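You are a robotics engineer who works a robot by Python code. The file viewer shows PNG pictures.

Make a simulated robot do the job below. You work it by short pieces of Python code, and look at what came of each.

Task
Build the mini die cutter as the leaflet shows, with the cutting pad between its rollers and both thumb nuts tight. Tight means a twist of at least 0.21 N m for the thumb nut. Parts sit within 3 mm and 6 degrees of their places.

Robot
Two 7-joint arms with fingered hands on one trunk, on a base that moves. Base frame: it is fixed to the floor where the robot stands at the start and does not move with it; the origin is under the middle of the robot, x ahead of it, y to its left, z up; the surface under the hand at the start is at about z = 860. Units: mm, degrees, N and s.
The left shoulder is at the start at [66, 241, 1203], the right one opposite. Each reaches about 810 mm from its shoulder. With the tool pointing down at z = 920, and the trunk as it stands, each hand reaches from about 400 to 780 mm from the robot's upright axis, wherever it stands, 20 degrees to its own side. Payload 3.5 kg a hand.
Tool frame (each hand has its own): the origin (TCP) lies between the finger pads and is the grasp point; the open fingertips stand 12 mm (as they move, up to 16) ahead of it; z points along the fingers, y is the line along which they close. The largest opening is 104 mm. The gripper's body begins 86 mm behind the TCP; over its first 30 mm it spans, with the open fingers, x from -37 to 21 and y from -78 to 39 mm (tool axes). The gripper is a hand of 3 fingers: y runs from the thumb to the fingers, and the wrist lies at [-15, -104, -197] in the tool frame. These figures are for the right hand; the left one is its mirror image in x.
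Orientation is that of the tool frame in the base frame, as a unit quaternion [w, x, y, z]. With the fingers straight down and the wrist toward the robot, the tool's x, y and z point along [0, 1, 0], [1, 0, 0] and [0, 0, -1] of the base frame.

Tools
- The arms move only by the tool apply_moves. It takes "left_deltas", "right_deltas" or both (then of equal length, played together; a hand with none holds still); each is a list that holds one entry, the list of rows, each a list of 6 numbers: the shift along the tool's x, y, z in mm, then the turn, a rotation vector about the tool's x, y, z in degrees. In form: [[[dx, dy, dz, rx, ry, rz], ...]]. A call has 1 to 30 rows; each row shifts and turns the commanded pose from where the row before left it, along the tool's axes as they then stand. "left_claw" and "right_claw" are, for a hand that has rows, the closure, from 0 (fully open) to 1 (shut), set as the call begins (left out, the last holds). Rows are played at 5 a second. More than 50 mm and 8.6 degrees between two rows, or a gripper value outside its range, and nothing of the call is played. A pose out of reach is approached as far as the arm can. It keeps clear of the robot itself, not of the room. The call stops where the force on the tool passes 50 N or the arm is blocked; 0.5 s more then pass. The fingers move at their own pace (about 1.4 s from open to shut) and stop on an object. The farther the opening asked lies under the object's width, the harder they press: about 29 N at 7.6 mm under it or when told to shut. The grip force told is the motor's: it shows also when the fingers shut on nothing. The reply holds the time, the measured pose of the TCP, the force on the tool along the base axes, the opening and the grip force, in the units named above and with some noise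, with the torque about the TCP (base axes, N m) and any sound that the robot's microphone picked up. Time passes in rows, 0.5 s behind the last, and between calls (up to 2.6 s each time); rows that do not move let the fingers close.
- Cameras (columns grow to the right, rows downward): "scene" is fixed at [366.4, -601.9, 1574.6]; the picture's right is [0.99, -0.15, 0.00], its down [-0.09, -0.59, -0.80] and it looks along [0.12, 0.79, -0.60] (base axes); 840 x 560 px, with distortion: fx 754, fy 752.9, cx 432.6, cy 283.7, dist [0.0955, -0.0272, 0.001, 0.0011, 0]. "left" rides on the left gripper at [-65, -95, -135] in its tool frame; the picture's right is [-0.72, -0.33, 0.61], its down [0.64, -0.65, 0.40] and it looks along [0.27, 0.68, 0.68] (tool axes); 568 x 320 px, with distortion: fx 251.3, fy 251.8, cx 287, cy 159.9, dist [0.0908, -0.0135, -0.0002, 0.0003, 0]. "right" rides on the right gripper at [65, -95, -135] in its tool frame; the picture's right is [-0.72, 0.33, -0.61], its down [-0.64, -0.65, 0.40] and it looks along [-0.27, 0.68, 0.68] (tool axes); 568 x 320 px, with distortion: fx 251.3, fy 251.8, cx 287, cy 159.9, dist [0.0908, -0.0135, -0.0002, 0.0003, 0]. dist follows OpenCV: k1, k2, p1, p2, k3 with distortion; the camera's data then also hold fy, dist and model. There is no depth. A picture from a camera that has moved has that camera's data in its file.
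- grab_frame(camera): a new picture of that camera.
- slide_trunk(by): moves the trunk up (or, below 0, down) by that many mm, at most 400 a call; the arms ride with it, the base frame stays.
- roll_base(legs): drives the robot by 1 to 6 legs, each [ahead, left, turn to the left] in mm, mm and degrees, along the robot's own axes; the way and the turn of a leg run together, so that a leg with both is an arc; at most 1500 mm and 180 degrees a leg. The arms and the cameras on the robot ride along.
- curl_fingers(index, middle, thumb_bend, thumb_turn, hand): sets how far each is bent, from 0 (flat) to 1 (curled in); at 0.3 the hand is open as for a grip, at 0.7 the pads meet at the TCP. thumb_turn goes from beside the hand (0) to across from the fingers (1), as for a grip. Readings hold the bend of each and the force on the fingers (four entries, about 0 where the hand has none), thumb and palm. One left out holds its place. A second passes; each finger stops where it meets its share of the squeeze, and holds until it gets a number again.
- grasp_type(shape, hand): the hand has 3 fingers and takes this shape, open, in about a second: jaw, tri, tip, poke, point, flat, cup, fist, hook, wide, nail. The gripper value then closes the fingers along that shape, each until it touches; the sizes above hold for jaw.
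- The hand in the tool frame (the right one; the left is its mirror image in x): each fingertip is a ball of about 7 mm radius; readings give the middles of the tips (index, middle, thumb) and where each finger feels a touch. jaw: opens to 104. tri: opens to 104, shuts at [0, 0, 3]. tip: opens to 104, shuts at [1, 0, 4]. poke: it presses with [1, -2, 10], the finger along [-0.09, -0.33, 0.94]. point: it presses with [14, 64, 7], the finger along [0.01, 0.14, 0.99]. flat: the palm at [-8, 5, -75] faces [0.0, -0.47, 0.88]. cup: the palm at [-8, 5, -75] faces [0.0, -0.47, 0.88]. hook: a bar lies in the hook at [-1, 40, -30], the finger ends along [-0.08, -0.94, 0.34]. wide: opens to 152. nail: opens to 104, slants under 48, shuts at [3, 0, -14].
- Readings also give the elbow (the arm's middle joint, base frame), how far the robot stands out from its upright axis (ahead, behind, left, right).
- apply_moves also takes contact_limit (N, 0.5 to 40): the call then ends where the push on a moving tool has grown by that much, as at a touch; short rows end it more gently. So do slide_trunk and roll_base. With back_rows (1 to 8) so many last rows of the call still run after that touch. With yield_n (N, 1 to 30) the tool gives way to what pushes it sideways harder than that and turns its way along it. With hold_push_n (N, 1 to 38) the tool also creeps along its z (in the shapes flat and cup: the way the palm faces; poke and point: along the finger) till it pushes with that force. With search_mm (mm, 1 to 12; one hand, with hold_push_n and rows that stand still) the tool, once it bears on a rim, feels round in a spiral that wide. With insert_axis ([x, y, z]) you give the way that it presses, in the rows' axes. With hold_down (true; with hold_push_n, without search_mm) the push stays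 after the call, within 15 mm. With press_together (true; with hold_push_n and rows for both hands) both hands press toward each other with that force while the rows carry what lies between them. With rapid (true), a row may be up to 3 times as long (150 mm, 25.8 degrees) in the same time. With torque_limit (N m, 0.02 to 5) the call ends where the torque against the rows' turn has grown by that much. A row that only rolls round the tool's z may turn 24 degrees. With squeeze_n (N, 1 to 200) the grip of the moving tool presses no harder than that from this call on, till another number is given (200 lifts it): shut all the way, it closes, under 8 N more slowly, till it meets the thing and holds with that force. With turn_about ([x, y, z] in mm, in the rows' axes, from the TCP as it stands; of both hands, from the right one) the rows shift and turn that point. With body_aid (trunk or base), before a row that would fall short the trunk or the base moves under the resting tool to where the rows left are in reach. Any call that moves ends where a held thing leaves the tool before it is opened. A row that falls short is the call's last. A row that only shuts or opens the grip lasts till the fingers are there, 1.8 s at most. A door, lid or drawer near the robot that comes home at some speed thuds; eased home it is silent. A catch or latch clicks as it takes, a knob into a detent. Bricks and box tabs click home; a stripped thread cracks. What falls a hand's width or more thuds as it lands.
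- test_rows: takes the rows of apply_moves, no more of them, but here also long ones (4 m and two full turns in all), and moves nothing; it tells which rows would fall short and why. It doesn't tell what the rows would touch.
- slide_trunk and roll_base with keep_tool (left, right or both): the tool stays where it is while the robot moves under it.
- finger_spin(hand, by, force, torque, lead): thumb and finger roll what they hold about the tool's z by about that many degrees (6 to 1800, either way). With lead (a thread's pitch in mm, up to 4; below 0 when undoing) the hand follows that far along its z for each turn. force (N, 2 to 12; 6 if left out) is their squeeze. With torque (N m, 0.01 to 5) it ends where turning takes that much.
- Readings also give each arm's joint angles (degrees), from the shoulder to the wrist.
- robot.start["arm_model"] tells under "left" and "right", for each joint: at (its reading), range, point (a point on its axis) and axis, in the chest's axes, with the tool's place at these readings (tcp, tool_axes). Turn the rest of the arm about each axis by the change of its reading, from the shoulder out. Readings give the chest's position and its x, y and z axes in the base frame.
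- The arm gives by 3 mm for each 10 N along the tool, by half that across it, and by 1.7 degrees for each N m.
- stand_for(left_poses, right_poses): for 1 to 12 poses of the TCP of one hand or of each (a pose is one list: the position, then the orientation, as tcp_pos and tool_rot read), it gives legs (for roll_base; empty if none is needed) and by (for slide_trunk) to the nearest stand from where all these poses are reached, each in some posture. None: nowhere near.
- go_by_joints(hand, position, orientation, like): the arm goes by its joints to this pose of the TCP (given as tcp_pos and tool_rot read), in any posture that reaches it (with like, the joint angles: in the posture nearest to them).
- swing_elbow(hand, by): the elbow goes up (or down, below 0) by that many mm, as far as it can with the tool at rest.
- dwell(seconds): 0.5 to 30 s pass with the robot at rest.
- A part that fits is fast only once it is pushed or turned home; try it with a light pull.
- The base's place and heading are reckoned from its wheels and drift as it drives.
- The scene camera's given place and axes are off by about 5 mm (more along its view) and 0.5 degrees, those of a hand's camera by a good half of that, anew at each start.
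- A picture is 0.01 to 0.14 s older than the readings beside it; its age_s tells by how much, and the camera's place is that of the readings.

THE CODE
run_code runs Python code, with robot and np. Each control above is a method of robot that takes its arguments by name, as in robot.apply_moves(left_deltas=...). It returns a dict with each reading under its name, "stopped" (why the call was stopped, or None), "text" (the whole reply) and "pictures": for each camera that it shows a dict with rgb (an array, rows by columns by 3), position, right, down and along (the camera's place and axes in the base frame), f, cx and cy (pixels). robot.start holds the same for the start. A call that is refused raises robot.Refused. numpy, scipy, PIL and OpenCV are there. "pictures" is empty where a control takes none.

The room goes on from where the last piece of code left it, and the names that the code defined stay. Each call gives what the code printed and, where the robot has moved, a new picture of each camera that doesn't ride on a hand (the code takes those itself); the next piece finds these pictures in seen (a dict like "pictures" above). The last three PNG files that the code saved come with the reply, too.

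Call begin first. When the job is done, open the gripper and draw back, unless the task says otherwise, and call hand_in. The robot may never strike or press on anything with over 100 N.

Request:
begin()

```text
The code runs in /workdir/runs/start0.
t: 0.0
left_tcp_pos: [316.3, 451.7, 1177.5]
left_tool_rot: [0.0, 0.707, 0.707, 0.0]
left_ft_force: [0.3, -0.4, -0.1]
left_ft_torque: [-0.04, -0.01, 0.02]
left_opening: 103.5
left_grasp_force: 0.0
left_shape: jaw
left_bend: [0.3, 0.3, 0.3, 0.97]
left_finger forces: [0.0, 0.0, 0.0, 0.0, 0.0, 0.1]
left_fingertips: [[-6.2, 58.3, 3.0], [10.4, 60.1, 4.3], [0.1, -58.3, 2.8]]
left_joint angles: [2.6, 73.5, 60.9, 125.0, 90.0, -111.7, 21.9]
left_elbow: [73.2, 539.7, 1141.1]
right_tcp_pos: [458.4, 69.1, 1251.0]
right_tool_rot: [0.0, 0.707, 0.707, 0.001]
right_ft_force: [-0.3, -0.1, 0.6]
right_ft_torque: [0.0, -0.02, 0.01]
right_opening: 103.7
right_grasp_force: 0.0
right_shape: jaw
right_bend: [0.3, 0.3, 0.3, 0.97]
right_finger forces: [0.1, 0.0, 0.0, 0.0, 0.1, 0.0]
right_fingertips: [[5.9, 58.0, 2.8], [-11.2, 59.0, 3.7], [0.3, -59.4, 2.7]]
right_joint angles: [115.2, -5.3, -61.0, 80.6, 63.7, -115.2, 74.9]
right_elbow: [343.5, -189.8, 1307.4]
trunk travel left (down, up): [-300.0, 454.0]
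robot x, y, heading: [0.4, -2.1, -0.1]
stands out: [535.0, 240.0, 601.0, 299.0]
chest position: [45.7, -0.0, 1205.4]
chest axes: [[0.9919, 0.0, -0.1273], [0.0, 1.0, 0.0], [0.1273, 0.0, 0.9919]]
at 0 s; pictures: scene
```

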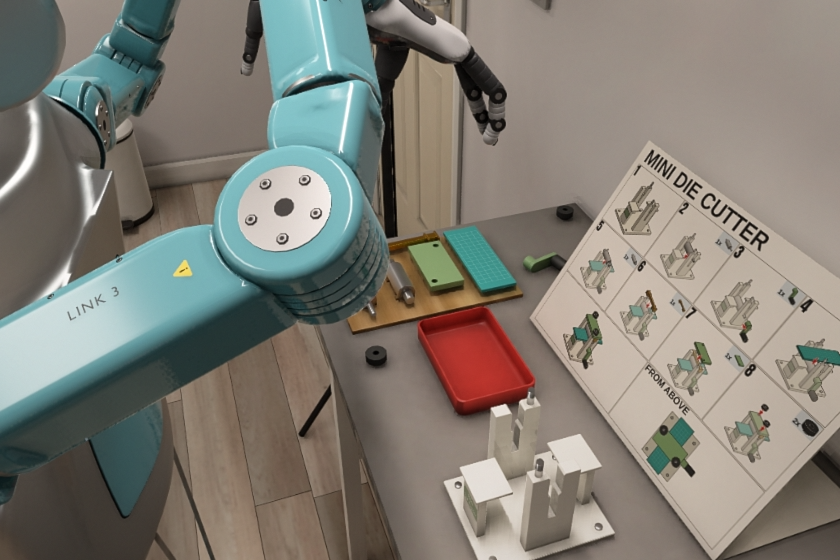

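```python
from PIL import Image
import os, json
print(robot.start.keys())
print(robot.start['arm_model'])
def save(img,name,scale=1):
    im=Image.fromarray(img)
    if scale!=1: im=im.resize((int(im.width*scale),int(im.height*scale)),Image.LANCZOS)
    im.save(name)
for c in ['left','right']:
    r=robot.grab_frame(camera=c)
    p=r['pictures'][c]
    print({k:v for k,v in p.items() if k!='rgb'})
    save(p['rgb'],c+'.png',2)
p=robot.start['pictures']['scene']
print({k:v for k,v in p.items() if k!='rgb'})
save(p['rgb'][130:560,500:840],'leaf.png',3)
print(os.getcwd(), os.listdir('.'))
```

```text
dict_keys(['stopped', 'text', 't', 'left_tcp_pos', 'left_tool_rot', 'left_ft_force', 'left_ft_torque', 'left_opening', 'left_grasp_force', 'left_shape', 'left_bend', 'left_finger forces', 'left_fingertips', 'left_joint angles', 'left_elbow', 'right_tcp_pos', 'right_tool_rot', 'right_ft_force', 'right_ft_torque', 'right_opening', 'right_grasp_force', 'right_shape', 'right_bend', 'right_finger forces', 'right_fingertips', 'right_joint angles', 'right_elbow', 'trunk travel left (down, up)', 'robot x, y, heading', 'stands out', 'chest position', 'chest axes', 'pictures', 'arm_model'])
{'left': {'at': [2.57, 73.45, 60.95, 125.05, 89.96, -111.67, 21.9], 'range': [[-66.0, 170.0], [-23.0, 147.0], [-147.0, 147.0], [2.0, 144.0], [-164.0, 164.0], [-115.0, 115.0], [-172.0, 172.0]], 'point': [[20.0, 173.5, 0.0], [20.0, 240.5, 0.0], [21.2, 327.3, -25.7], [36.7, 536.8, -61.1], [76.4, 532.6, 23.5], [144.4, 466.9, 187.6], [182.8, 466.9, 148.2]], 'axis': [[0.0, -1.0, 0.0], [0.999, 0.0, 0.0449], [-0.0128, -0.9586, 0.2845], [0.8942, -0.1383, -0.4258], [-0.359, 0.3466, -0.8666], [-0.2668, -0.9278, -0.2606], [-0.6986, 0.0, 0.7155]], 'slides': [False, False, False, False, False, False, False], 'tcp':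 [273.1, 451.8, 5.3], 'tool_axes': [[-0.0001, 1.0, 0.0], [0.9919, 0.0001, 0.1273], [0.1273, 0.0, -0.9919]]}, 'right': {'at': [115.19, -5.27, -60.96, 80.57, 63.69, -115.16, 74.87], 'range': [[-66.0, 170.0], [-23.0, 147.0], [-147.0, 147.0], [2.0, 144.0], [-164.0, 164.0], [-115.0, 115.0], [-172.0, 172.0]], 'point': [[20.0, -173.5, 0.0], [20.0, -240.5, 0.0], [101.5, -232.2, 38.3], [283.7, -187.8, 139.5], [299.2, -111.5, 191.4], [275.0, 54.0, 280.2], [313.5, 53.9, 240.8]], 'axis': [[0.0, -1.0, 0.0], [0.4256, 0.0, -0.9049], [0.9011, 0.0918, 0.4238], [-0.3318, -0.4834, 0.8101], [-0.1277, 0.8739, 0.4691], [0.6908, -0.261, 0.6743], [0.6985, -0.0003, -0.7156]], 'slides': [False, False, False, False, False, False, False], 'tcp': [403.7, 69.0, 97.8], 'tool_axes': [[0.0003, 1.0, -0.0002], [0.9919, -0.0003, 0.1272], [0.1272, -0.0002, -0.9919]]}}
{'position': array([ 222.1,  386.3, 1312.1]), 'right': array([-0.3279, -0.7183, -0.6137]), 'down': array([-0.6526,  0.6419, -0.4025]), 'along': array([ 0.6831,  0.2685, -0.6792]), 'f': 251.3, 'cx': 287.0, 'cy': 159.9, 'fy': 251.8, 'dist': array([ 0.0908, -0.0135, -0.0002,  0.0003,  0.    ]), 'model': 'radial', 'age_s': 0.026}
{'position': array([ 364.9,  133.1, 1385.9]), 'right': array([ 0.3261, -0.7181,  0.6149]), 'down': array([-0.653 , -0.6415, -0.4028]), 'along': array([ 0.6836, -0.2701, -0.678 ]), 'f': 251.3, 'cx': 287.0, 'cy': 159.9, 'fy': 251.8, 'dist': array([ 0.0908, -0.0135, -0.0002,  0.0003,  0.    ]), 'model': 'radial', 'age_s': 0.015}
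{'position': array([ 366.4, -601.9, 1574.6]), 'right': array([ 0.9892, -0.1466,  0.    ]), 'down': array([-0.0881, -0.5945, -0.7992]), 'along': array([ 0.1172,  0.7906, -0.601 ]), 'f': 754.0, 'cx': 432.6, 'cy': 283.7, 'fy': 752.9, 'dist': array([ 0.0955, -0.0272,  0.001 ,  0.0011,  0.    ]), 'model': 'radial', 'age_s': 0.031}
/workdir/runs/start0 ['now.json', '.link', 'leaf.png', '.new', '.mark', '.shown', 'printed.txt', 'left.png', 'pics', 'right.png']
at 0 s; pictures: left.png, right.png, leaf.png
```

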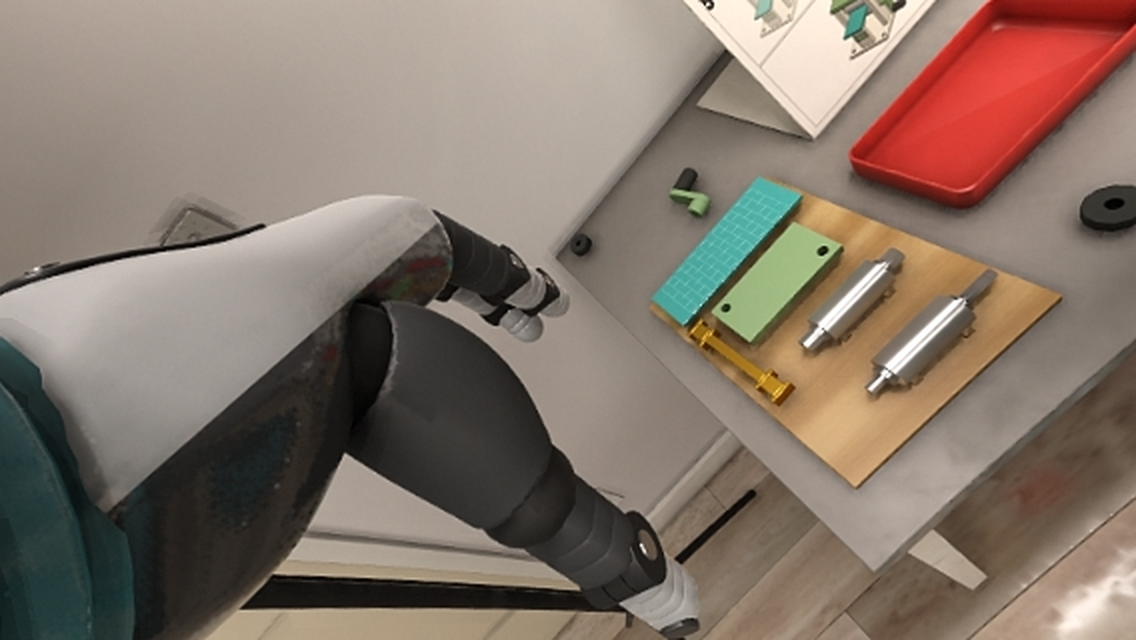

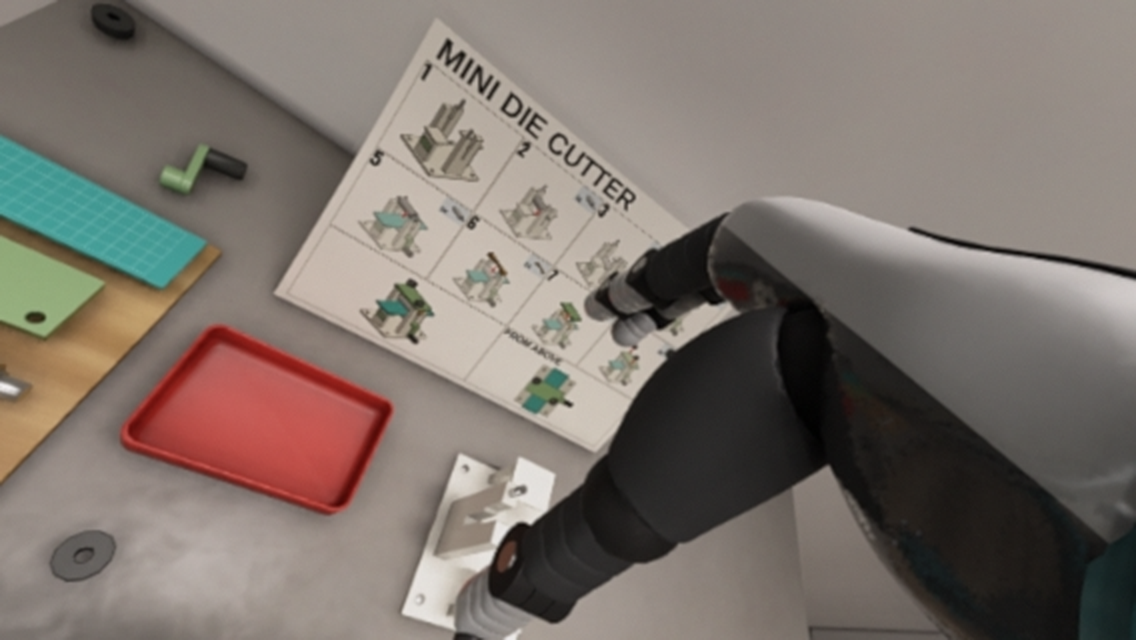

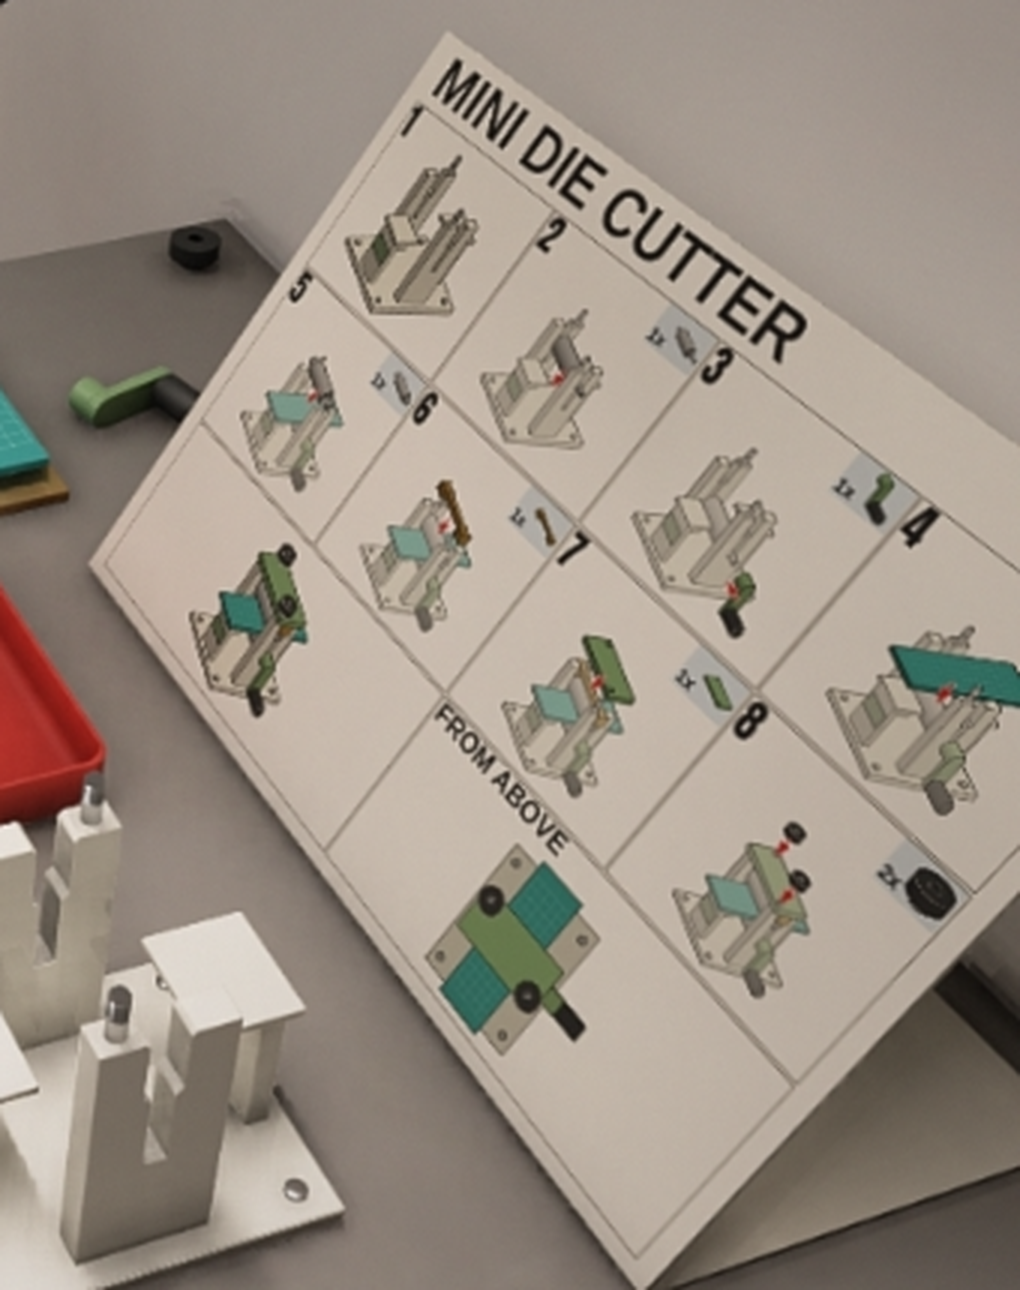

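```python
lib = r'''
import numpy as np, cv2, pickle
from PIL import Image, ImageDraw
from scipy.spatial.transform import Rotation as Rot
np.set_printoptions(precision=2, suppress=True, linewidth=160)
def q2R(q): return Rot.from_quat([q[1],q[2],q[3],q[0]]).as_matrix()
def R2q(R):
    x,y,z,w=Rot.from_matrix(R).as_quat(); return [float(w),float(x),float(y),float(z)]
def unit(v): v=np.array(v,float); return v/np.linalg.norm(v)
def Rax(ax,deg): return Rot.from_rotvec(unit(ax)*np.radians(deg)).as_matrix()
def Rz(d): return Rax([0,0,1],d)
R0=np.array([[0,1,0],[1,0,0],[0,0,-1.]]).T
def camK(p): return np.array([[p['f'],0,p['cx']],[0,p.get('fy',p['f']),p['cy']],[0,0,1.]])
def camR(p):
    M=np.array([p['right'],p['down'],p['along']],float)
    u,s,vt=np.linalg.svd(M); return u@vt
def ray(p,uv):
    n=cv2.undistortPoints(np.array([[uv]],float),camK(p),np.array(p['dist'],float))[0,0]
    return unit(camR(p).T@np.array([n[0],n[1],1]))
def onz(p,uv,z):
    d=ray(p,uv); o=np.array(p['position'],float); return o+d*(z-o[2])/d[2]
def onplane(p,uv,P,n):
    d=ray(p,uv); o=np.array(p['position'],float); n=np.array(n,float); return o+d*((np.array(P)-o)@n)/(d@n)
def proj(p,X):
    X=np.atleast_2d(np.array(X,float)); Y=(X-p['position'])@camR(p).T
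    x=Y[:,0]/Y[:,2]; y=Y[:,1]/Y[:,2]; k1,k2,p1,p2,k3=p['dist']; r2=x*x+y*y
    r2c=np.minimum(r2,3.0)
    f=1+k1*r2c+k2*r2c**2+k3*r2c**3
    xd=x*f+2*p1*x*y+p2*(r2+2*x*x); yd=y*f+p1*(r2+2*y*y)+2*p2*x*y
    o=np.stack([xd*p['f']+p['cx'],yd*p.get('fy',p['f'])+p['cy']],1)
    o[Y[:,2]<=1]=-1e4
    return o
def tri(obs):
    A=np.zeros((3,3));b=np.zeros(3)
    for p,uv in obs:
        d=ray(p,uv);M=np.eye(3)-np.outer(d,d);A+=M;b+=M@p['position']
    X=np.linalg.solve(A,b)
    return X,[float(np.round(np.linalg.norm(np.cross(X-p['position'],ray(p,uv))),1)) for p,uv in obs]
def save(img,name,scale=1):
    im=Image.fromarray(img)
    if scale!=1: im=im.resize((int(im.width*scale),int(im.height*scale)),Image.LANCZOS)
    im.save(name)
def rect(p,O,ex,ey,w,h,s):
    # plane image: pixel (i,j) -> O+ex*i/s+ey*j/s
    i,j=np.meshgrid(np.arange(int(w*s)),np.arange(int(h*s)))
    X=np.array(O,float)+i.reshape(-1,1)/s*np.array(ex,float)+j.reshape(-1,1)/s*np.array(ey,float)
    uv=proj(p,X).astype(np.float32)
    return cv2.remap(p['rgb'],uv[:,0].reshape(i.shape),uv[:,1].reshape(i.shape),cv2.INTER_CUBIC)
def top(p,x0,x1,y0,y1,z,s,name=None,step=10,grid=False):
    # up=+x, left=+y
    im=rect(p,[x1,y1,z],[0,-1,0],[-1,0,0],y1-y0,x1-x0,s).copy()
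    for y in range(int(np.ceil(y0/step))*step,int(y1)+1,step):
        u=int((y1-y)*s); cv2.line(im,(u,0),(u,im.shape[0] if grid else 8),(255,255,0),1); cv2.putText(im,str(y),(u+2,20),0,0.4,(255,255,0),1)
    for x in range(int(np.ceil(x0/step))*step,int(x1)+1,step):
        v=int((x1-x)*s); cv2.line(im,(0,v),(im.shape[1] if grid else 8,v),(255,255,0),1); cv2.putText(im,str(x),(10,v+4),0,0.4,(255,255,0),1)
    if name: save(im,name)
    return im
def crop(p,u0,v0,u1,v1,s,name=None,pts=None,lines=None,step=10,gain=1.0):
    u0,v0,u1,v1=[int(a) for a in (u0,v0,u1,v1)]
    M=np.array([[s,0,-u0*s],[0,s,-v0*s]],float)
    src=p['rgb'] if gain==1 else np.clip(255*(p['rgb']/255.)**(1/gain),0,255).astype(np.uint8)
    im=cv2.warpAffine(src,M,(int((u1-u0)*s),int((v1-v0)*s)),flags=cv2.INTER_CUBIC)
    for u in range(int(np.ceil(u0/step))*step,u1,step):
        a=int((u-u0)*s);cv2.line(im,(a,0),(a,6),(255,255,0),1);cv2.putText(im,str(u),(a-10,18),0,0.35,(255,255,0),1)
    for v in range(int(np.ceil(v0/step))*step,v1,step):
        a=int((v-v0)*s);cv2.line(im,(0,a),(6,a),(255,255,0),1);cv2.putText(im,str(v),(8,a+4),0,0.35,(255,255,0),1)
    if pts is not None:
        for q in proj(p,pts):
            cv2.drawMarker(im,(int((q[0]-u0)*s),int((q[1]-v0)*s)),(255,0,255),cv2.MARKER_CROSS,10,1)
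    if lines is not None:
        for L in lines:
            q=(proj(p,L)-[u0,v0])*s
            cv2.polylines(im,[np.round(q*16).astype(np.int32)],False,(255,0,255),1,cv2.LINE_AA,4)
    if name: save(im,name)
    return im
'''
open('lib.py','w').write(lib); exec(lib)
P={}
P['s0']=robot.start['pictures']['scene']
P['l0']=robot.grab_frame(camera='left')['pictures']['left']
P['r0']=robot.grab_frame(camera='right')['pictures']['right']
s,l,r=P['s0'],P['l0'],P['r0']
print('nutA',tri([(s,(376,352)),(l,(557,102)),(r,(42,277))]))
print('nutB',tri([(s,(565,210)),(l,(290,122)),(r,(57,9))]))
print('leaf BL',tri([(s,(530,319)),(l,(407,69)),(r,(138,146))]))
print('leaf TL',tri([(s,(649,141)),(r,(218,9))]))
print('leaf BR',tri([(s,(714,560)),(r,(297,225))]))
print('board corner',tri([(s,(522,293)),(r,(109,126))]))
print('base corner',tri([(s,(444,481)),(r,(201,306))]))
print('stud far',tri([(s,(531,392)),(s,(531,392.1))]) if 0 else '')
top(s,280,900,-400,650,860,1.2,'top_s.png',50)
top(l,280,900,-400,650,860,1.2,'top_l.png',50)
top(r,280,900,-400,650,860,1.2,'top_r.png',50)
```

```text
nutA (array([402.9 , 172.92, 874.93]), [1.4, 1.8, 2.5])
nutB (array([767.47, 499.89, 873.51]), [1.2, 1.2, 2.2])
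leaf BL (array([636.67, 226.85, 863.47]), [2.2, 1.5, 2.8])
leaf TL (array([ 780.7 ,  257.49, 1125.29]), [1.2, 1.2])
leaf BR (array([ 723.73, -183.32,  868.2 ]), [2.2, 2.2])
board corner (array([635.39, 282.56, 869.01]), [0.3, 0.3])
base corner (array([462.07, -49.71, 869.87]), [0.7, 0.7])
stud far
at 0 s; pictures: top_s.png, top_l.png, top_r.png
```

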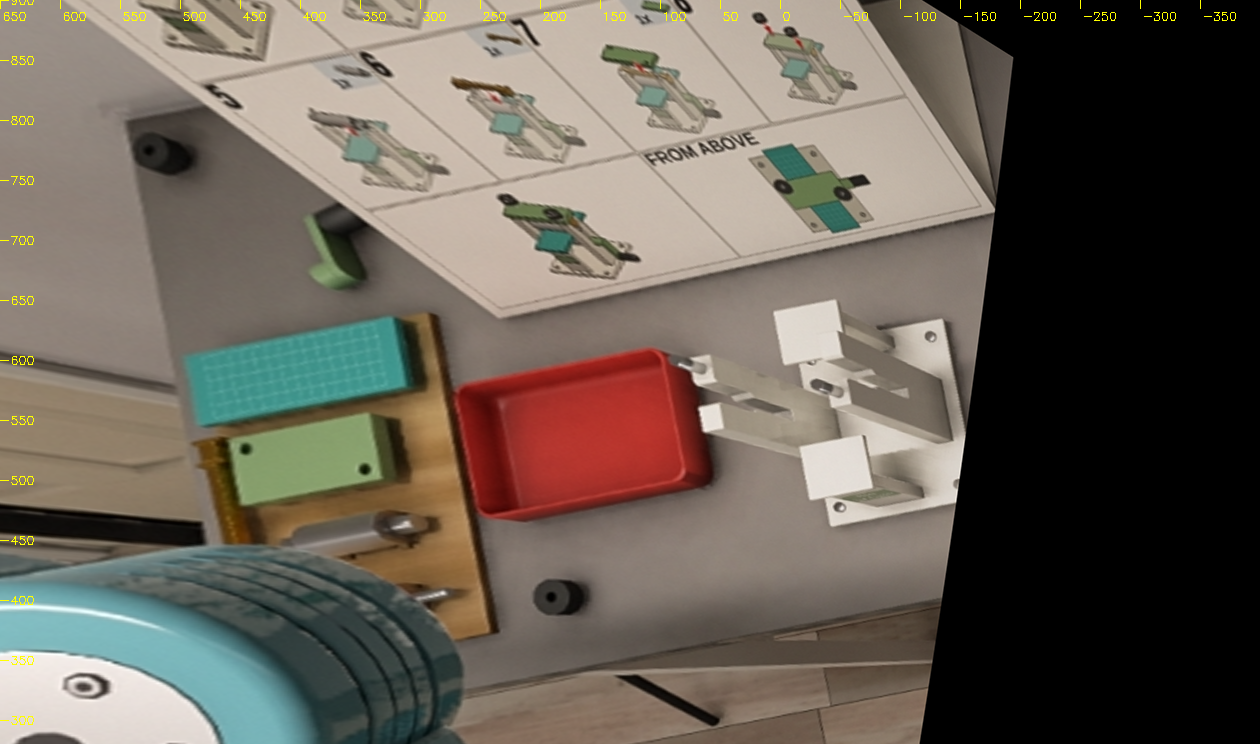

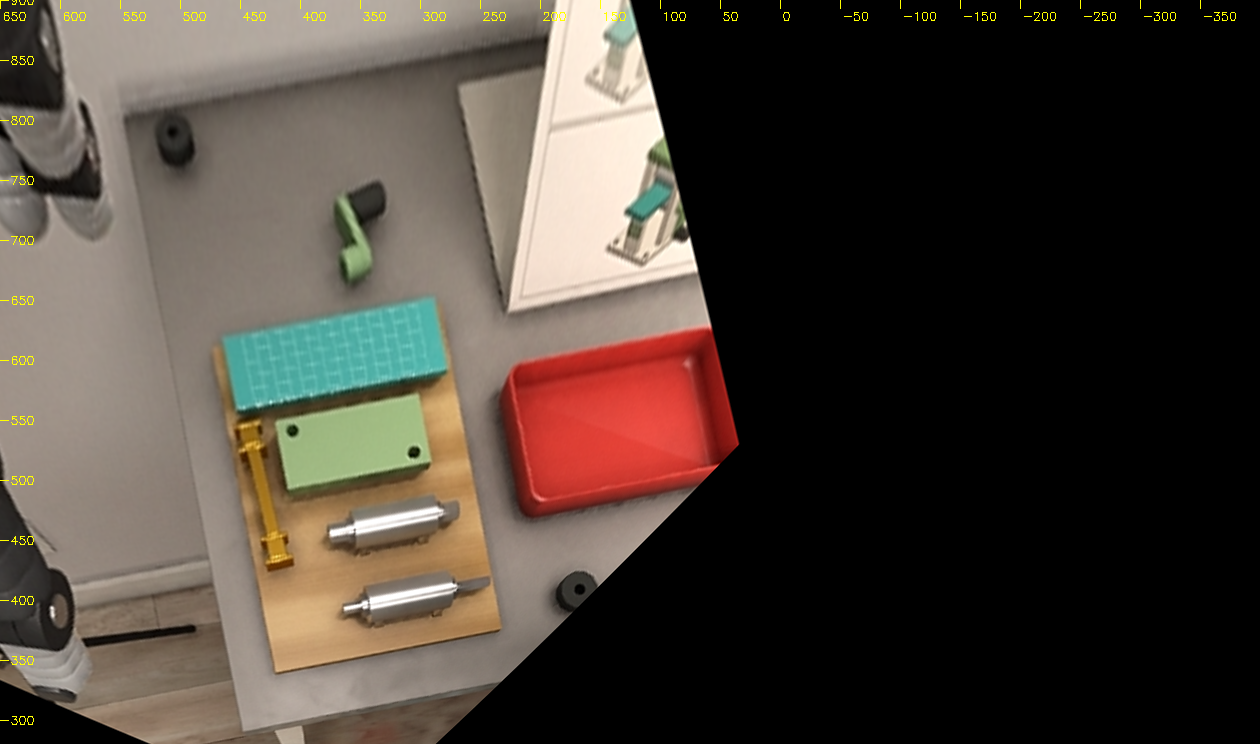

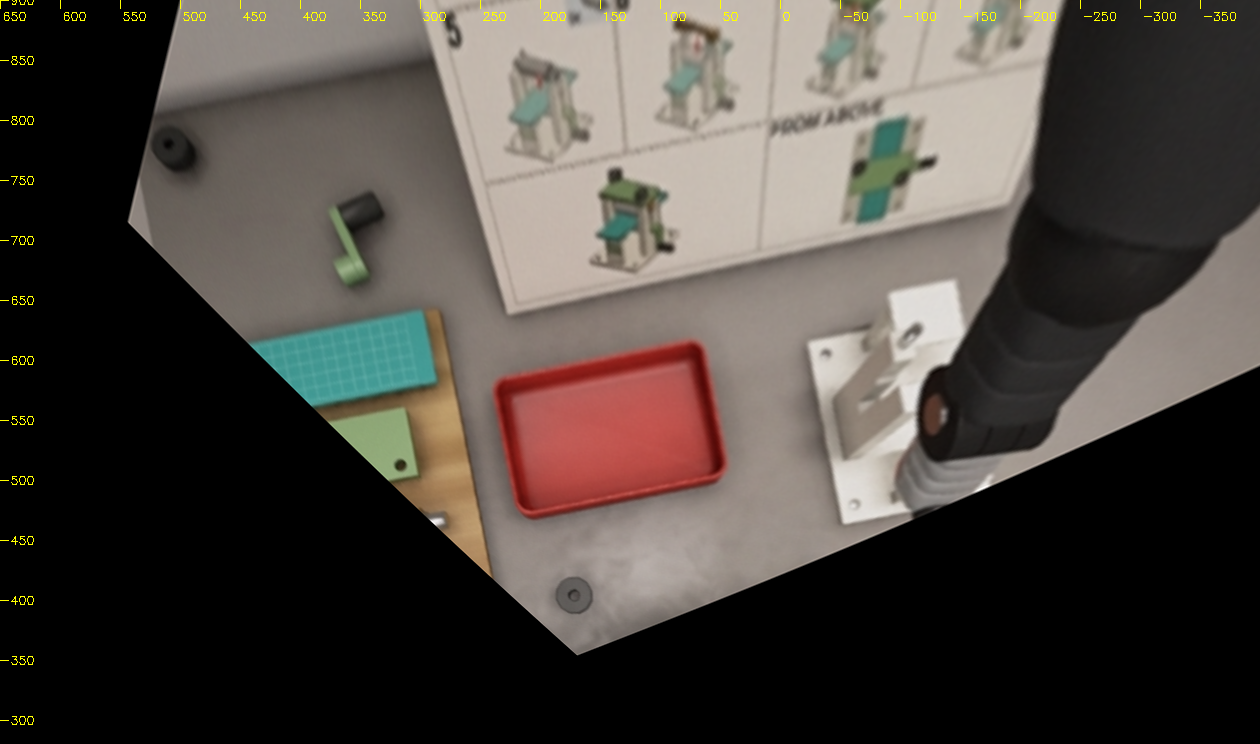

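```python
lib2 = r'''
S={}
def upd(r):
    for k,v in r.items():
        if k not in('pictures',): S[k]=v
    return r
def pose(h): return np.array(S[h+'_tcp_pos'],float), q2R(S[h+'_tool_rot'])
def brief(r,h):
    R=q2R(r[h+'_tool_rot'])
    print(h,'t',r.get('t'),'stop:',r['stopped'],'pos',np.array(r[h+'_tcp_pos']),'y',np.round(R[:,1],3).tolist(),'z',np.round(R[:,2],3).tolist(),'F',r[h+'_ft_force'],'T',r[h+'_ft_torque'],'open',r[h+'_opening'],'gf',r[h+'_grasp_force'])
    for ln in r['text'].split('\n'):
        k=ln.split(':')[0]
        if not(k.startswith('left_') or k.startswith('right_') or k in('t','trunk travel left (down, up)','robot x, y, heading','stands out','chest position','chest axes')): print('   >',ln)
def mkrows(p0,R0_,wps,step=40,rstep=8):
    rows=[];p=np.array(p0,float);R=R0_.copy()
    for (p1,R1) in wps:
        p1=np.array(p1,float); R1=R if R1 is None else R1
        rv=Rot.from_matrix(R.T@R1).as_rotvec()
        n=max(1,int(np.ceil(np.linalg.norm(p1-p)/step)),int(np.ceil(np.degrees(np.linalg.norm(rv))/rstep)))
        dp=(p1-p)/n; dR=Rot.from_rotvec(rv/n).as_matrix()
        for i in range(n):
            rows.append([float(a) for a in list(R.T@dp)+list(np.degrees(rv/n))]); R=R@dR
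        p=p1
    return rows
def test(h,wps,step=400,rstep=45):
    p,R=pose(h); rows=mkrows(p,R,wps,step,rstep)
    r=robot.test_rows(**{h+'_deltas':[rows]}); print(r['text']); return r
def path(h,wps,step=40,rstep=8,claw=None,hold=0,quiet=False,**kw):
    p,R=pose(h); rows=mkrows(p,R,wps,step,rstep)+[[0.]*6]*hold
    while rows:
        a={h+'_deltas':[rows[:30]]}; rows=rows[30:]
        if claw is not None: a[h+'_claw']=claw
        r=upd(robot.apply_moves(**a,**kw))
        if r['stopped']: break
    if not quiet or r['stopped']: brief(r,h)
    return r
def go(h,p,R=None,**kw): return path(h,[(p,R)],**kw)
def rel(h,d,step=40,claw=None,hold=0,quiet=False,**kw):
    p,R=pose(h); return path(h,[(p+np.array(d,float),R)],step=step,claw=claw,hold=hold,quiet=quiet,**kw)
def grip(h,c,n=1,quiet=False,**kw):
    r=upd(robot.apply_moves(**{h+'_deltas':[[[0.]*6]*n],h+'_claw':c},**kw))
    if not quiet: brief(r,h)
    return r
def shot(c,key=None):
    r=robot.grab_frame(camera=c); p=r['pictures'][c]
    if 'left_tcp_pos' in r: upd(r)
    if c!='scene': p['tcp'],p['R']=pose(c)
    if key: P[key]=p
    return p
CAM={'right':(np.array([65,-95,-135.]),np.array([[-0.7181,0.3261,-0.6149],[-0.6415,-0.653,0.4028],[-0.2701,0.6836,0.678]])),
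     'left':(np.array([-65,-95,-135.]),np.array([[-0.7183,-0.3279,0.6137],[0.6419,-0.6526,0.4025],[0.2685,0.6831,0.6792]]))}
def vcam(h,p,R):
    c,M=CAM[h]; d=dict(P['l0']); d['position']=np.array(p)+R@c; d['right'],d['down'],d['along']=M@R.T; return d
def fk(h,q):
    m=robot.start['arm_model'][h]; T=np.eye(4); pts=[]
    for i in range(7):
        pt=np.array(m['point'][i]); pts.append(T[:3,:3]@pt+T[:3,3])
        A=np.eye(4); A[:3,:3]=Rax(m['axis'][i],q[i]-m['at'][i]); A[:3,3]=pt-A[:3,:3]@pt; T=T@A
    return T[:3,:3]@np.array(m['tcp'])+T[:3,3], T[:3,:3]@np.array(m['tool_axes']).T, np.array(pts)
def fkw(h,q,cp=None,cR=None):
    cp=np.array(S['chest position']) if cp is None else cp; cR=np.array(S['chest axes']).T if cR is None else cR
    p,R,pts=fk(h,q); return cp+cR@p,cR@R,cp+pts@cR.T
'''
open('lib2.py','w').write(lib2); exec(lib2)
upd(robot.start)
for h in ['left','right']:
    print(fkw(h,S[h+'_joint angles'])); print(pose(h))
BL=np.array([636.7,226.9,863.5]);TL=np.array([780.7,257.5,1125.3]);BR=np.array([723.7,-183.3,866])
lex=unit(BR-BL);ley=unit(BL-TL);ln=np.cross(ley,lex);print(lex,ley,ln,lex@ley)
save(rect(P['s0'],TL,lex,ley,430,305,3),'leaf_s.png')
r=robot.grab_frame(camera='scene');print(r['text'])
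```

```text
(array([ 317.22,  451.8 , 1175.95]), array([[ 0.,  1., -0.],
       [ 1., -0., -0.],
       [-0., -0., -1.]]), array([[  65.54,  173.5 , 1202.85],
       [  65.54,  240.5 , 1202.85],
       [  63.48,  327.32, 1177.28],
       [  74.4 ,  536.85, 1140.37],
       [ 124.58,  532.65, 1219.21],
       [ 213.  ,  466.94, 1373.28],
       [ 246.02,  466.93, 1329.27]]))
(array([ 316.3,  451.7, 1177.5]), array([[ 0.,  1.,  0.],
       [ 1.,  0.,  0.],
       [ 0.,  0., -1.]]))
(array([ 458.33,   69.07, 1250.82]), array([[ 0.,  1.,  0.],
       [ 1., -0., -0.],
       [-0.,  0., -1.]]), array([[  65.54, -173.5 , 1202.85],
       [  65.54, -240.5 , 1202.85],
       [ 151.24, -232.15, 1230.48],
       [ 344.82, -187.63, 1307.68],
       [ 366.72, -111.27, 1357.12],
       [ 353.86,   54.3 , 1448.12],
       [ 387.04,   54.15, 1404.15]]))
(array([ 458.4,   69.1, 1251. ]), array([[-0.,  1.,  0.],
       [ 1., -0.,  0.],
       [ 0.,  0., -1.]]))
[ 0.21 -0.98  0.01] [-0.48 -0.1  -0.87] [-0.85 -0.18  0.49] -0.005005105916880882
taken
at 0 s; pictures: leaf_s.png
```

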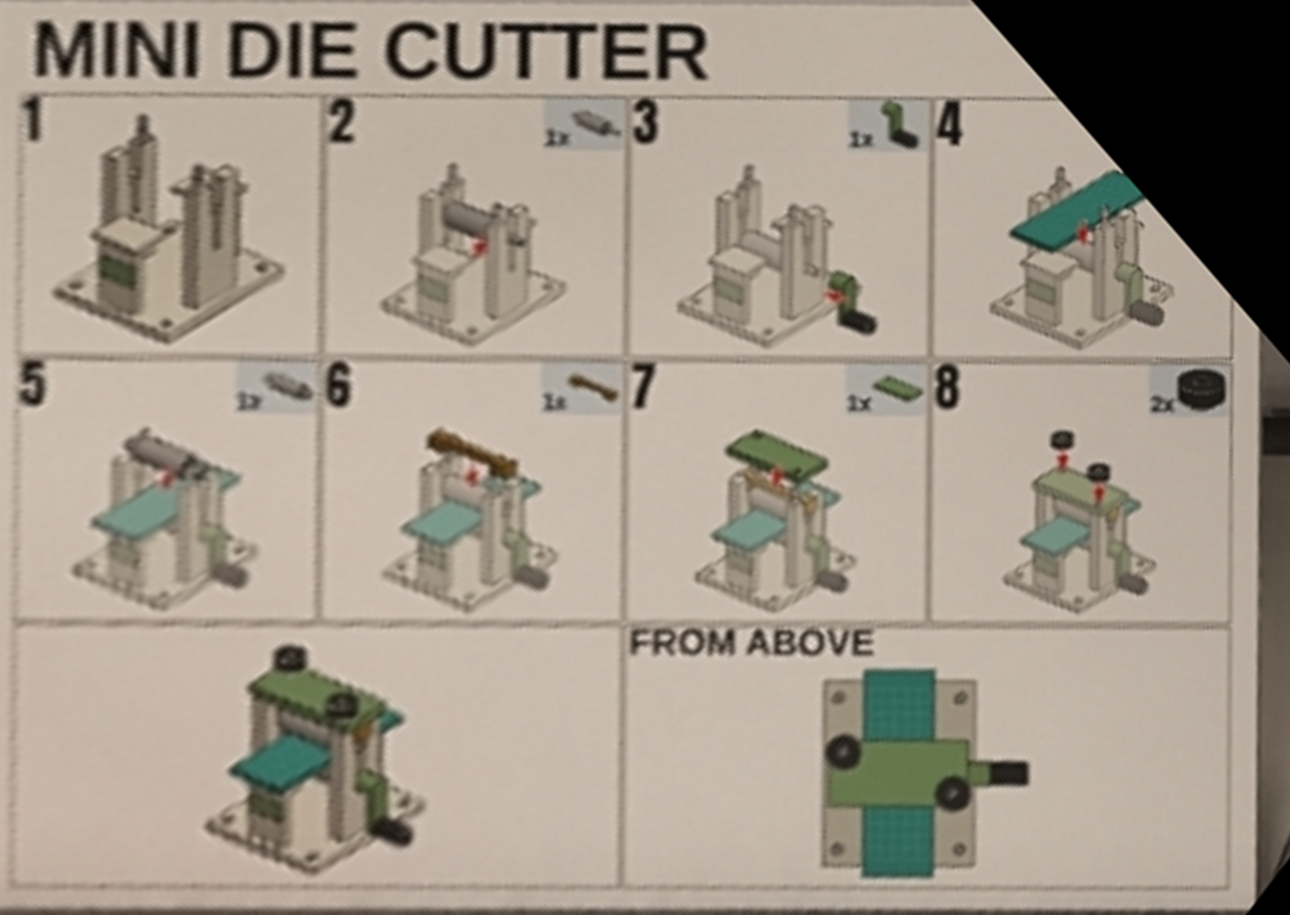

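```python
Rt=Rz(10)@R0
test('right',[((480,-150,1200),Rt),((520,-200,1100),Rt)])
test('left',[((420,400,1100),Rt),((450,400,1000),Rt),((500,200,1100),Rt),((545,-110,1100),Rt),((545,-110,950),Rt)])
for nm,h,p,R in [('nutB','left',(767,500,868),Rt),('crank','left',(690,355,872),Rt),('nutA','left',(403,173,868),Rt),('mach','left',(545,-110,930),Rt),('roll','left',(405,305,885),Rt),('pad','left',(600,375,880),Rt)]:
    r=robot.stand_for(**{h+'_poses':[list(map(float,p))+R2q(R)]}); print(nm,r['text'])
```

```text
every row is in reach
right fingertips at the last pose, as now bent (base frame): [[576.0, -184.0, 1098.0], [580.0, -201.0, 1097.0], [462.0, -211.0, 1099.0]]
left hand would fall short: row 4, 5 (row 4: the arm would meet the other arm; short by 239.0 mm and 0.0 degrees; another posture of the arm reaches the last pose; with body_aid the robot looks for a place from which the rows are in reach)
left fingertips at the last pose, as now bent (base frame): [[604.0, -106.0, 946.0], [602.0, -89.0, 945.0], [488.0, -120.0, 947.0]]
nutB legs: [[150.0, 75.0, 0.0]]
by: -100.0
crank legs: []
by: -200.0
nutA legs: []
by: 0.0
mach legs: [[0.0, 0.0, -15.0]]
by: 0.0
roll legs: []
by: 0.0
pad legs: []
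by: 0.0
at 0 s; pictures: scene
```

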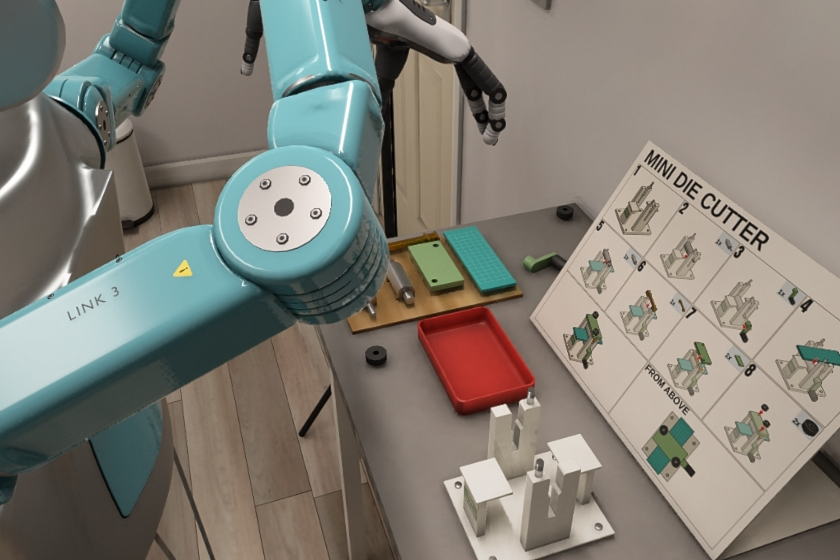

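```python
lib3=r'''
def Rtool(yaw,pitch=0,roll=0):
    # pitch>0: fingers swing toward tool y ; roll about horizontal heading
    return Rz(yaw)@Rax([1,0,0],roll)@Rax([0,-1,0],pitch)@R0
def look(h,T,R,D,uv=None):
    if uv is None: uv=(150,150) if h=='right' else (420,150)
    c=vcam(h,[0,0,0],R); return np.array(T,float)-ray(c,uv)*D-c['position']
def handpts(h,p,R):
    sx=1 if h=='right' else -1
    pts=[[x*sx,y,z] for x in(-28,24) for y in(-68,74) for z in(-129,11)]+[[65*sx,-95,-135],[-15*sx,-104,-197]]
    return np.array(p)+np.array(pts,float)@R.T
'''
open('lib3.py','w').write(lib3); exec(lib3)
def leafpt(a,b): return TL+lex*a+ley*b
R=Rtool(12,35)
for a,b in [(160,75),(260,75),(360,75),(60,165),(160,165),(260,165),(110,250),(300,250)]:
    p=look('right',leafpt(a,b),R,215); hp=handpts('right',p,R)
    print((a,b),p,'clear',((hp-TL)@ln).min().round(),'zmin',hp[:,2].min().round())
test('right',[((500,0,1220),Rtool(12,20)),(look('right',leafpt(160,75),R,215),R),(look('right',leafpt(260,75),R,215),R),(look('right',leafpt(360,75),R,215),R)])
```

```text
(160, 75) [ 762.04   -2.98 1100.37] clear 8.0 zmin 1052.0
(260, 75) [ 782.79 -100.81 1100.97] clear 8.0 zmin 1053.0
(360, 75) [ 803.53 -198.63 1101.56] clear 8.0 zmin 1054.0
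(60, 165) [ 698.14   85.67 1021.33] clear 8.0 zmin 973.0
(160, 165) [ 718.89  -12.15 1021.92] clear 8.0 zmin 974.0
(260, 165) [ 739.64 -109.98 1022.52] clear 8.0 zmin 975.0
(110, 250) [667.76  28.1  947.53] clear 8.0 zmin 900.0
(300, 250) [ 707.18 -157.76  948.67] clear 8.0 zmin 901.0
every row is in reach
right fingertips at the last pose, as now bent (base frame): [[851.0, -183.0, 1133.0], [856.0, -199.0, 1132.0], [757.0, -209.0, 1067.0]]
at 0 s; pictures: scene
```

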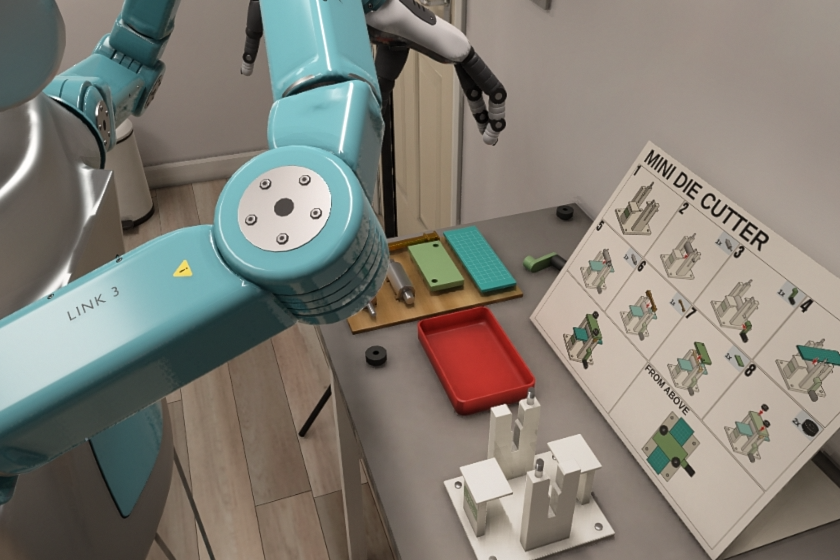

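```python
M0=np.array([545,-108,940.])
R=Rtool(10,0)
p=look('right',M0,R,360); print(p)
go('right',p,R,hold=1); a=shot('right','m1'); save(a['rgb'],'a.png',2)
R=Rtool(10,15)
p=look('right',M0,R,270); print(p, handpts('right',p,R)[:,2].min())
print(S['right_joint angles'],S['right_elbow'])
```

```text
[ 490.02 -227.76 1119.38]
right t 2.5 stop: None pos [ 489.3 -228.7 1120.5] y [0.985, 0.17, -0.004] z [-0.004, 0.001, -1.0] F [-0.4, -0.4, 0.1] T [0.01, 0.01, 0.02] open 103.7 gf 0.1
   > right joints allow a turn about the tool's z of: [150.0, -190.0]
[ 505.37 -214.04 1028.95] 1000.7258232242729
[102.0, 58.6, -73.1, 119.2, 74.1, -83.7, 50.5] [242.6, -483.2, 1229.0]
at 3 s; pictures: scene, a.png
```

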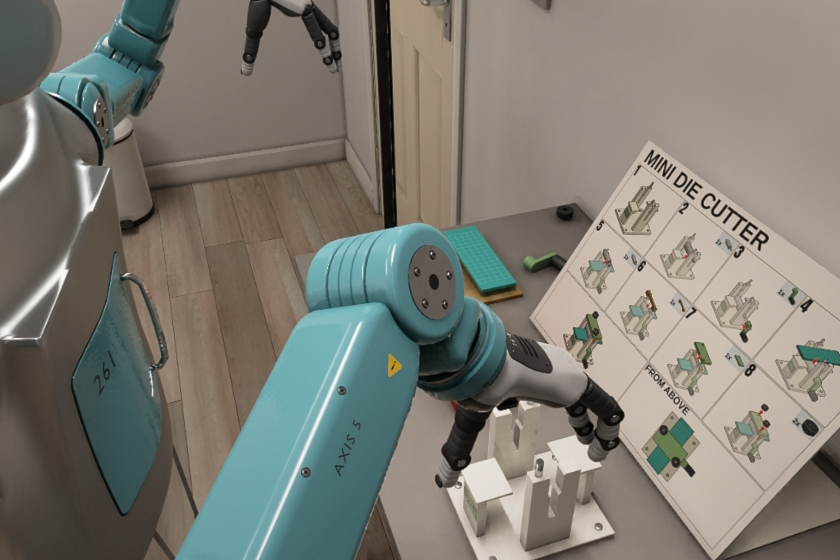

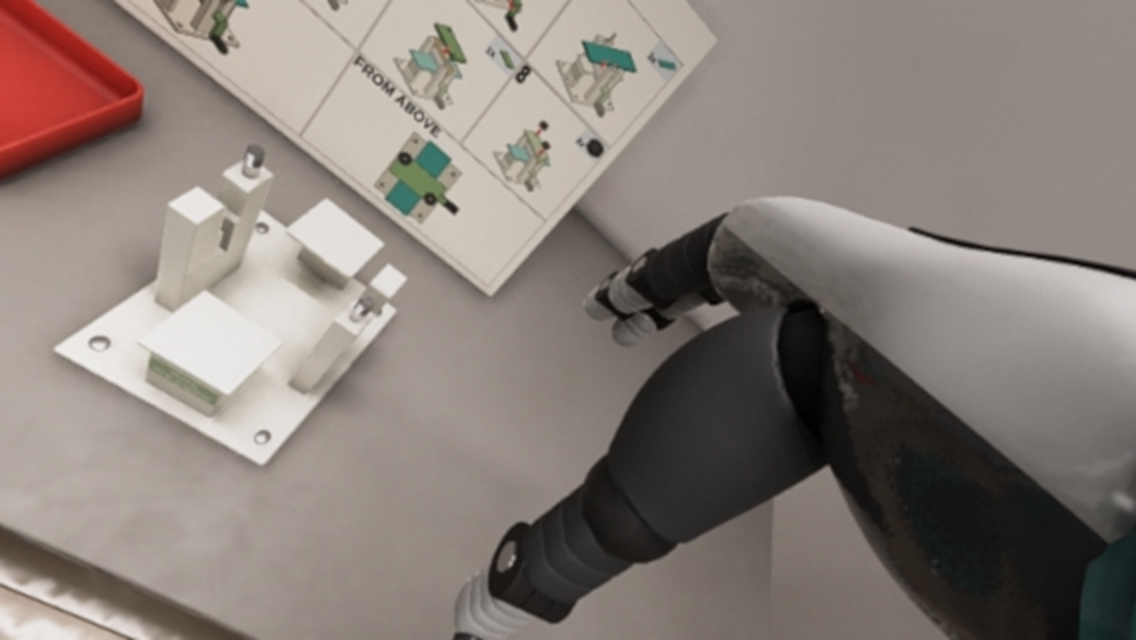

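```python
s=P['s0'];a=P['m1']
print('stud far',tri([(s,(531,392)),(a,(127,76))]))
print('stud near',tri([(s,(539,461)),(a,(183,152))]))
print('base FL',tri([(s,(444,481)),(a,(27.5,174.5))]))
print('base BR',tri([(s,(615,532)),(a,(198,156))]))
print('table1 FL',tri([(s,(459,467)),(a,(70,172))]))
crop(s,430,380,630,560,5.5,'b.png')
crop(a,20,60,220,240,5.5,'a.png')
```

```text
stud far (array([555.8 , -46.36, 997.48]), [1.7, 1.7])
stud near (array([ 537.76, -142.54, 1001.8 ]), [0.5, 0.5])
base FL (array([462.27, -49.66, 870.05]), [0.9, 0.9])
base BR (array([ 631.39, -141.78,  871.51]), [0.2, 0.2])
table1 FL (array([471.34, -88.37, 939.36]), [0.8, 0.8])
at 3 s; pictures: b.png, a.png
```

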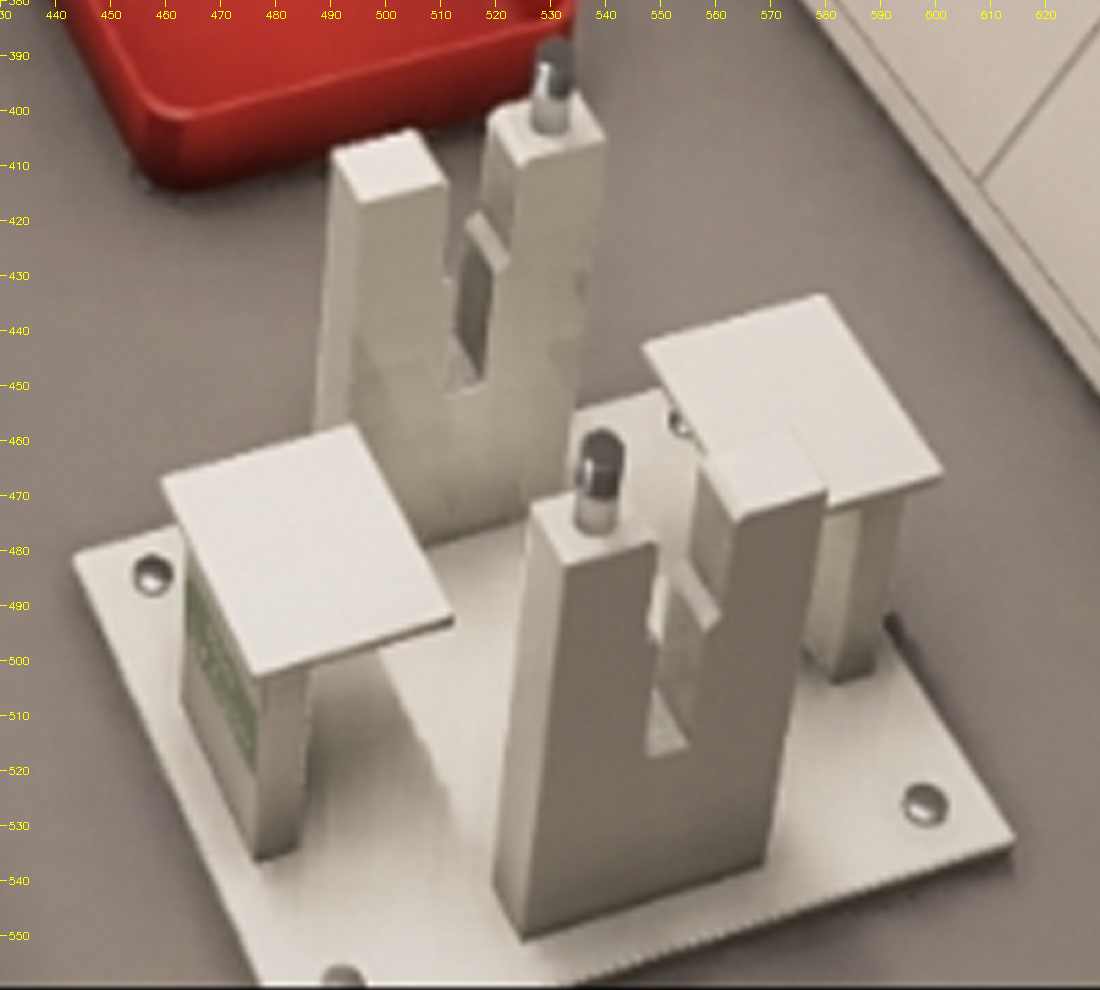

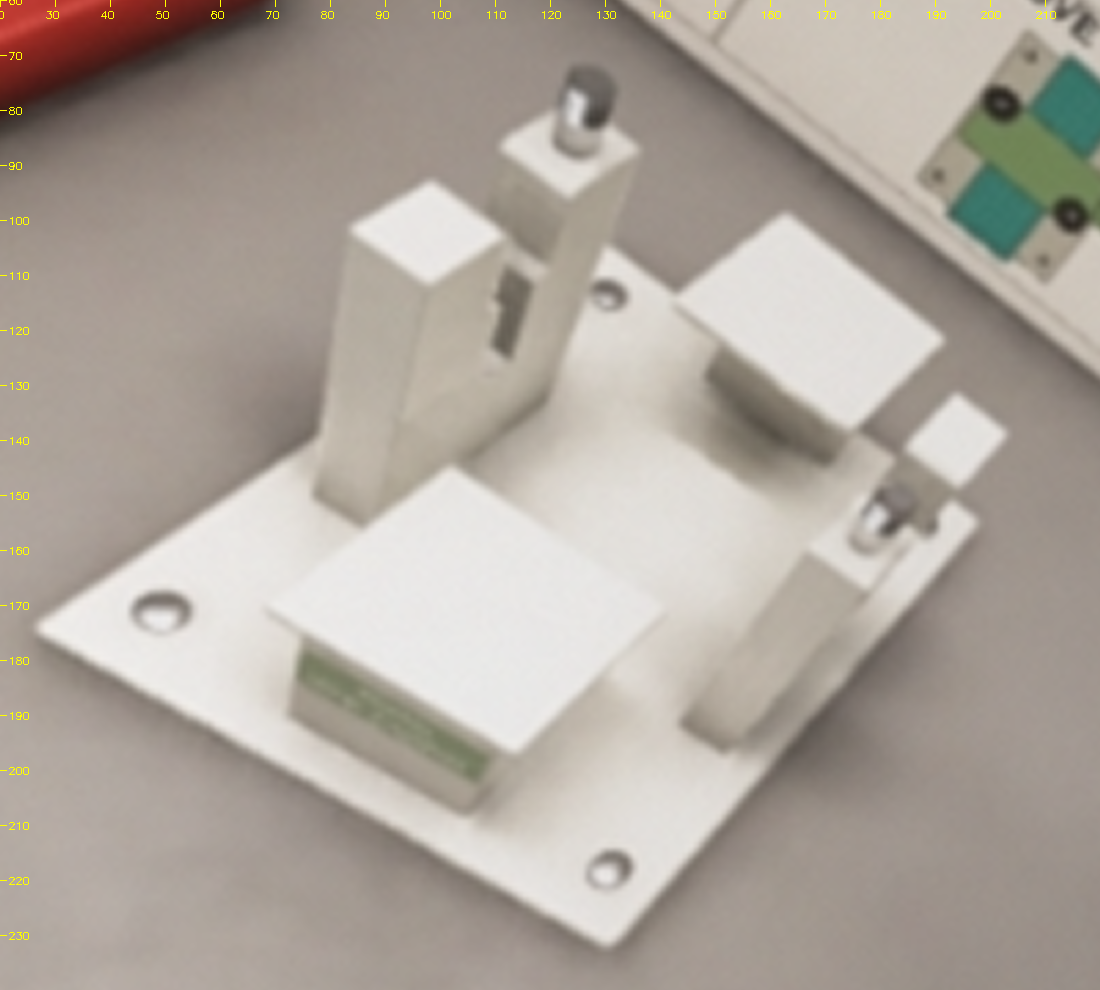

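```python
views=[('m2',Rtool(10,0),280,(130,170)),('m3',Rtool(50,5),280,(150,150)),('m4',Rtool(85,15),280,(150,150)),('m5',Rtool(-25,0),280,(150,150))]
wps=[]
for k,R,D,uv in views:
    p=look('right',M0,R,D,uv); hp=handpts('right',p,R); print(k,p,hp[:,2].min().round(),((hp-TL)@ln).min().round())
    wps.append((p,R))
test('right',wps)
```

```text
m2 [ 547.1  -207.65 1060.2 ] 1049.0 180.0
m3 [ 590.71 -207.16 1045.86] 1029.0 137.0
m4 [ 637.78 -180.62 1036.16] 1008.0 118.0
m5 [ 469.57 -181.79 1049.52] 1039.0 237.0
every row is in reach
right fingertips at the last pose, as now bent (base frame): [[526.0, -200.0, 1047.0], [519.0, -216.0, 1046.0], [417.0, -157.0, 1047.0]]
at 3 s; pictures: scene
```

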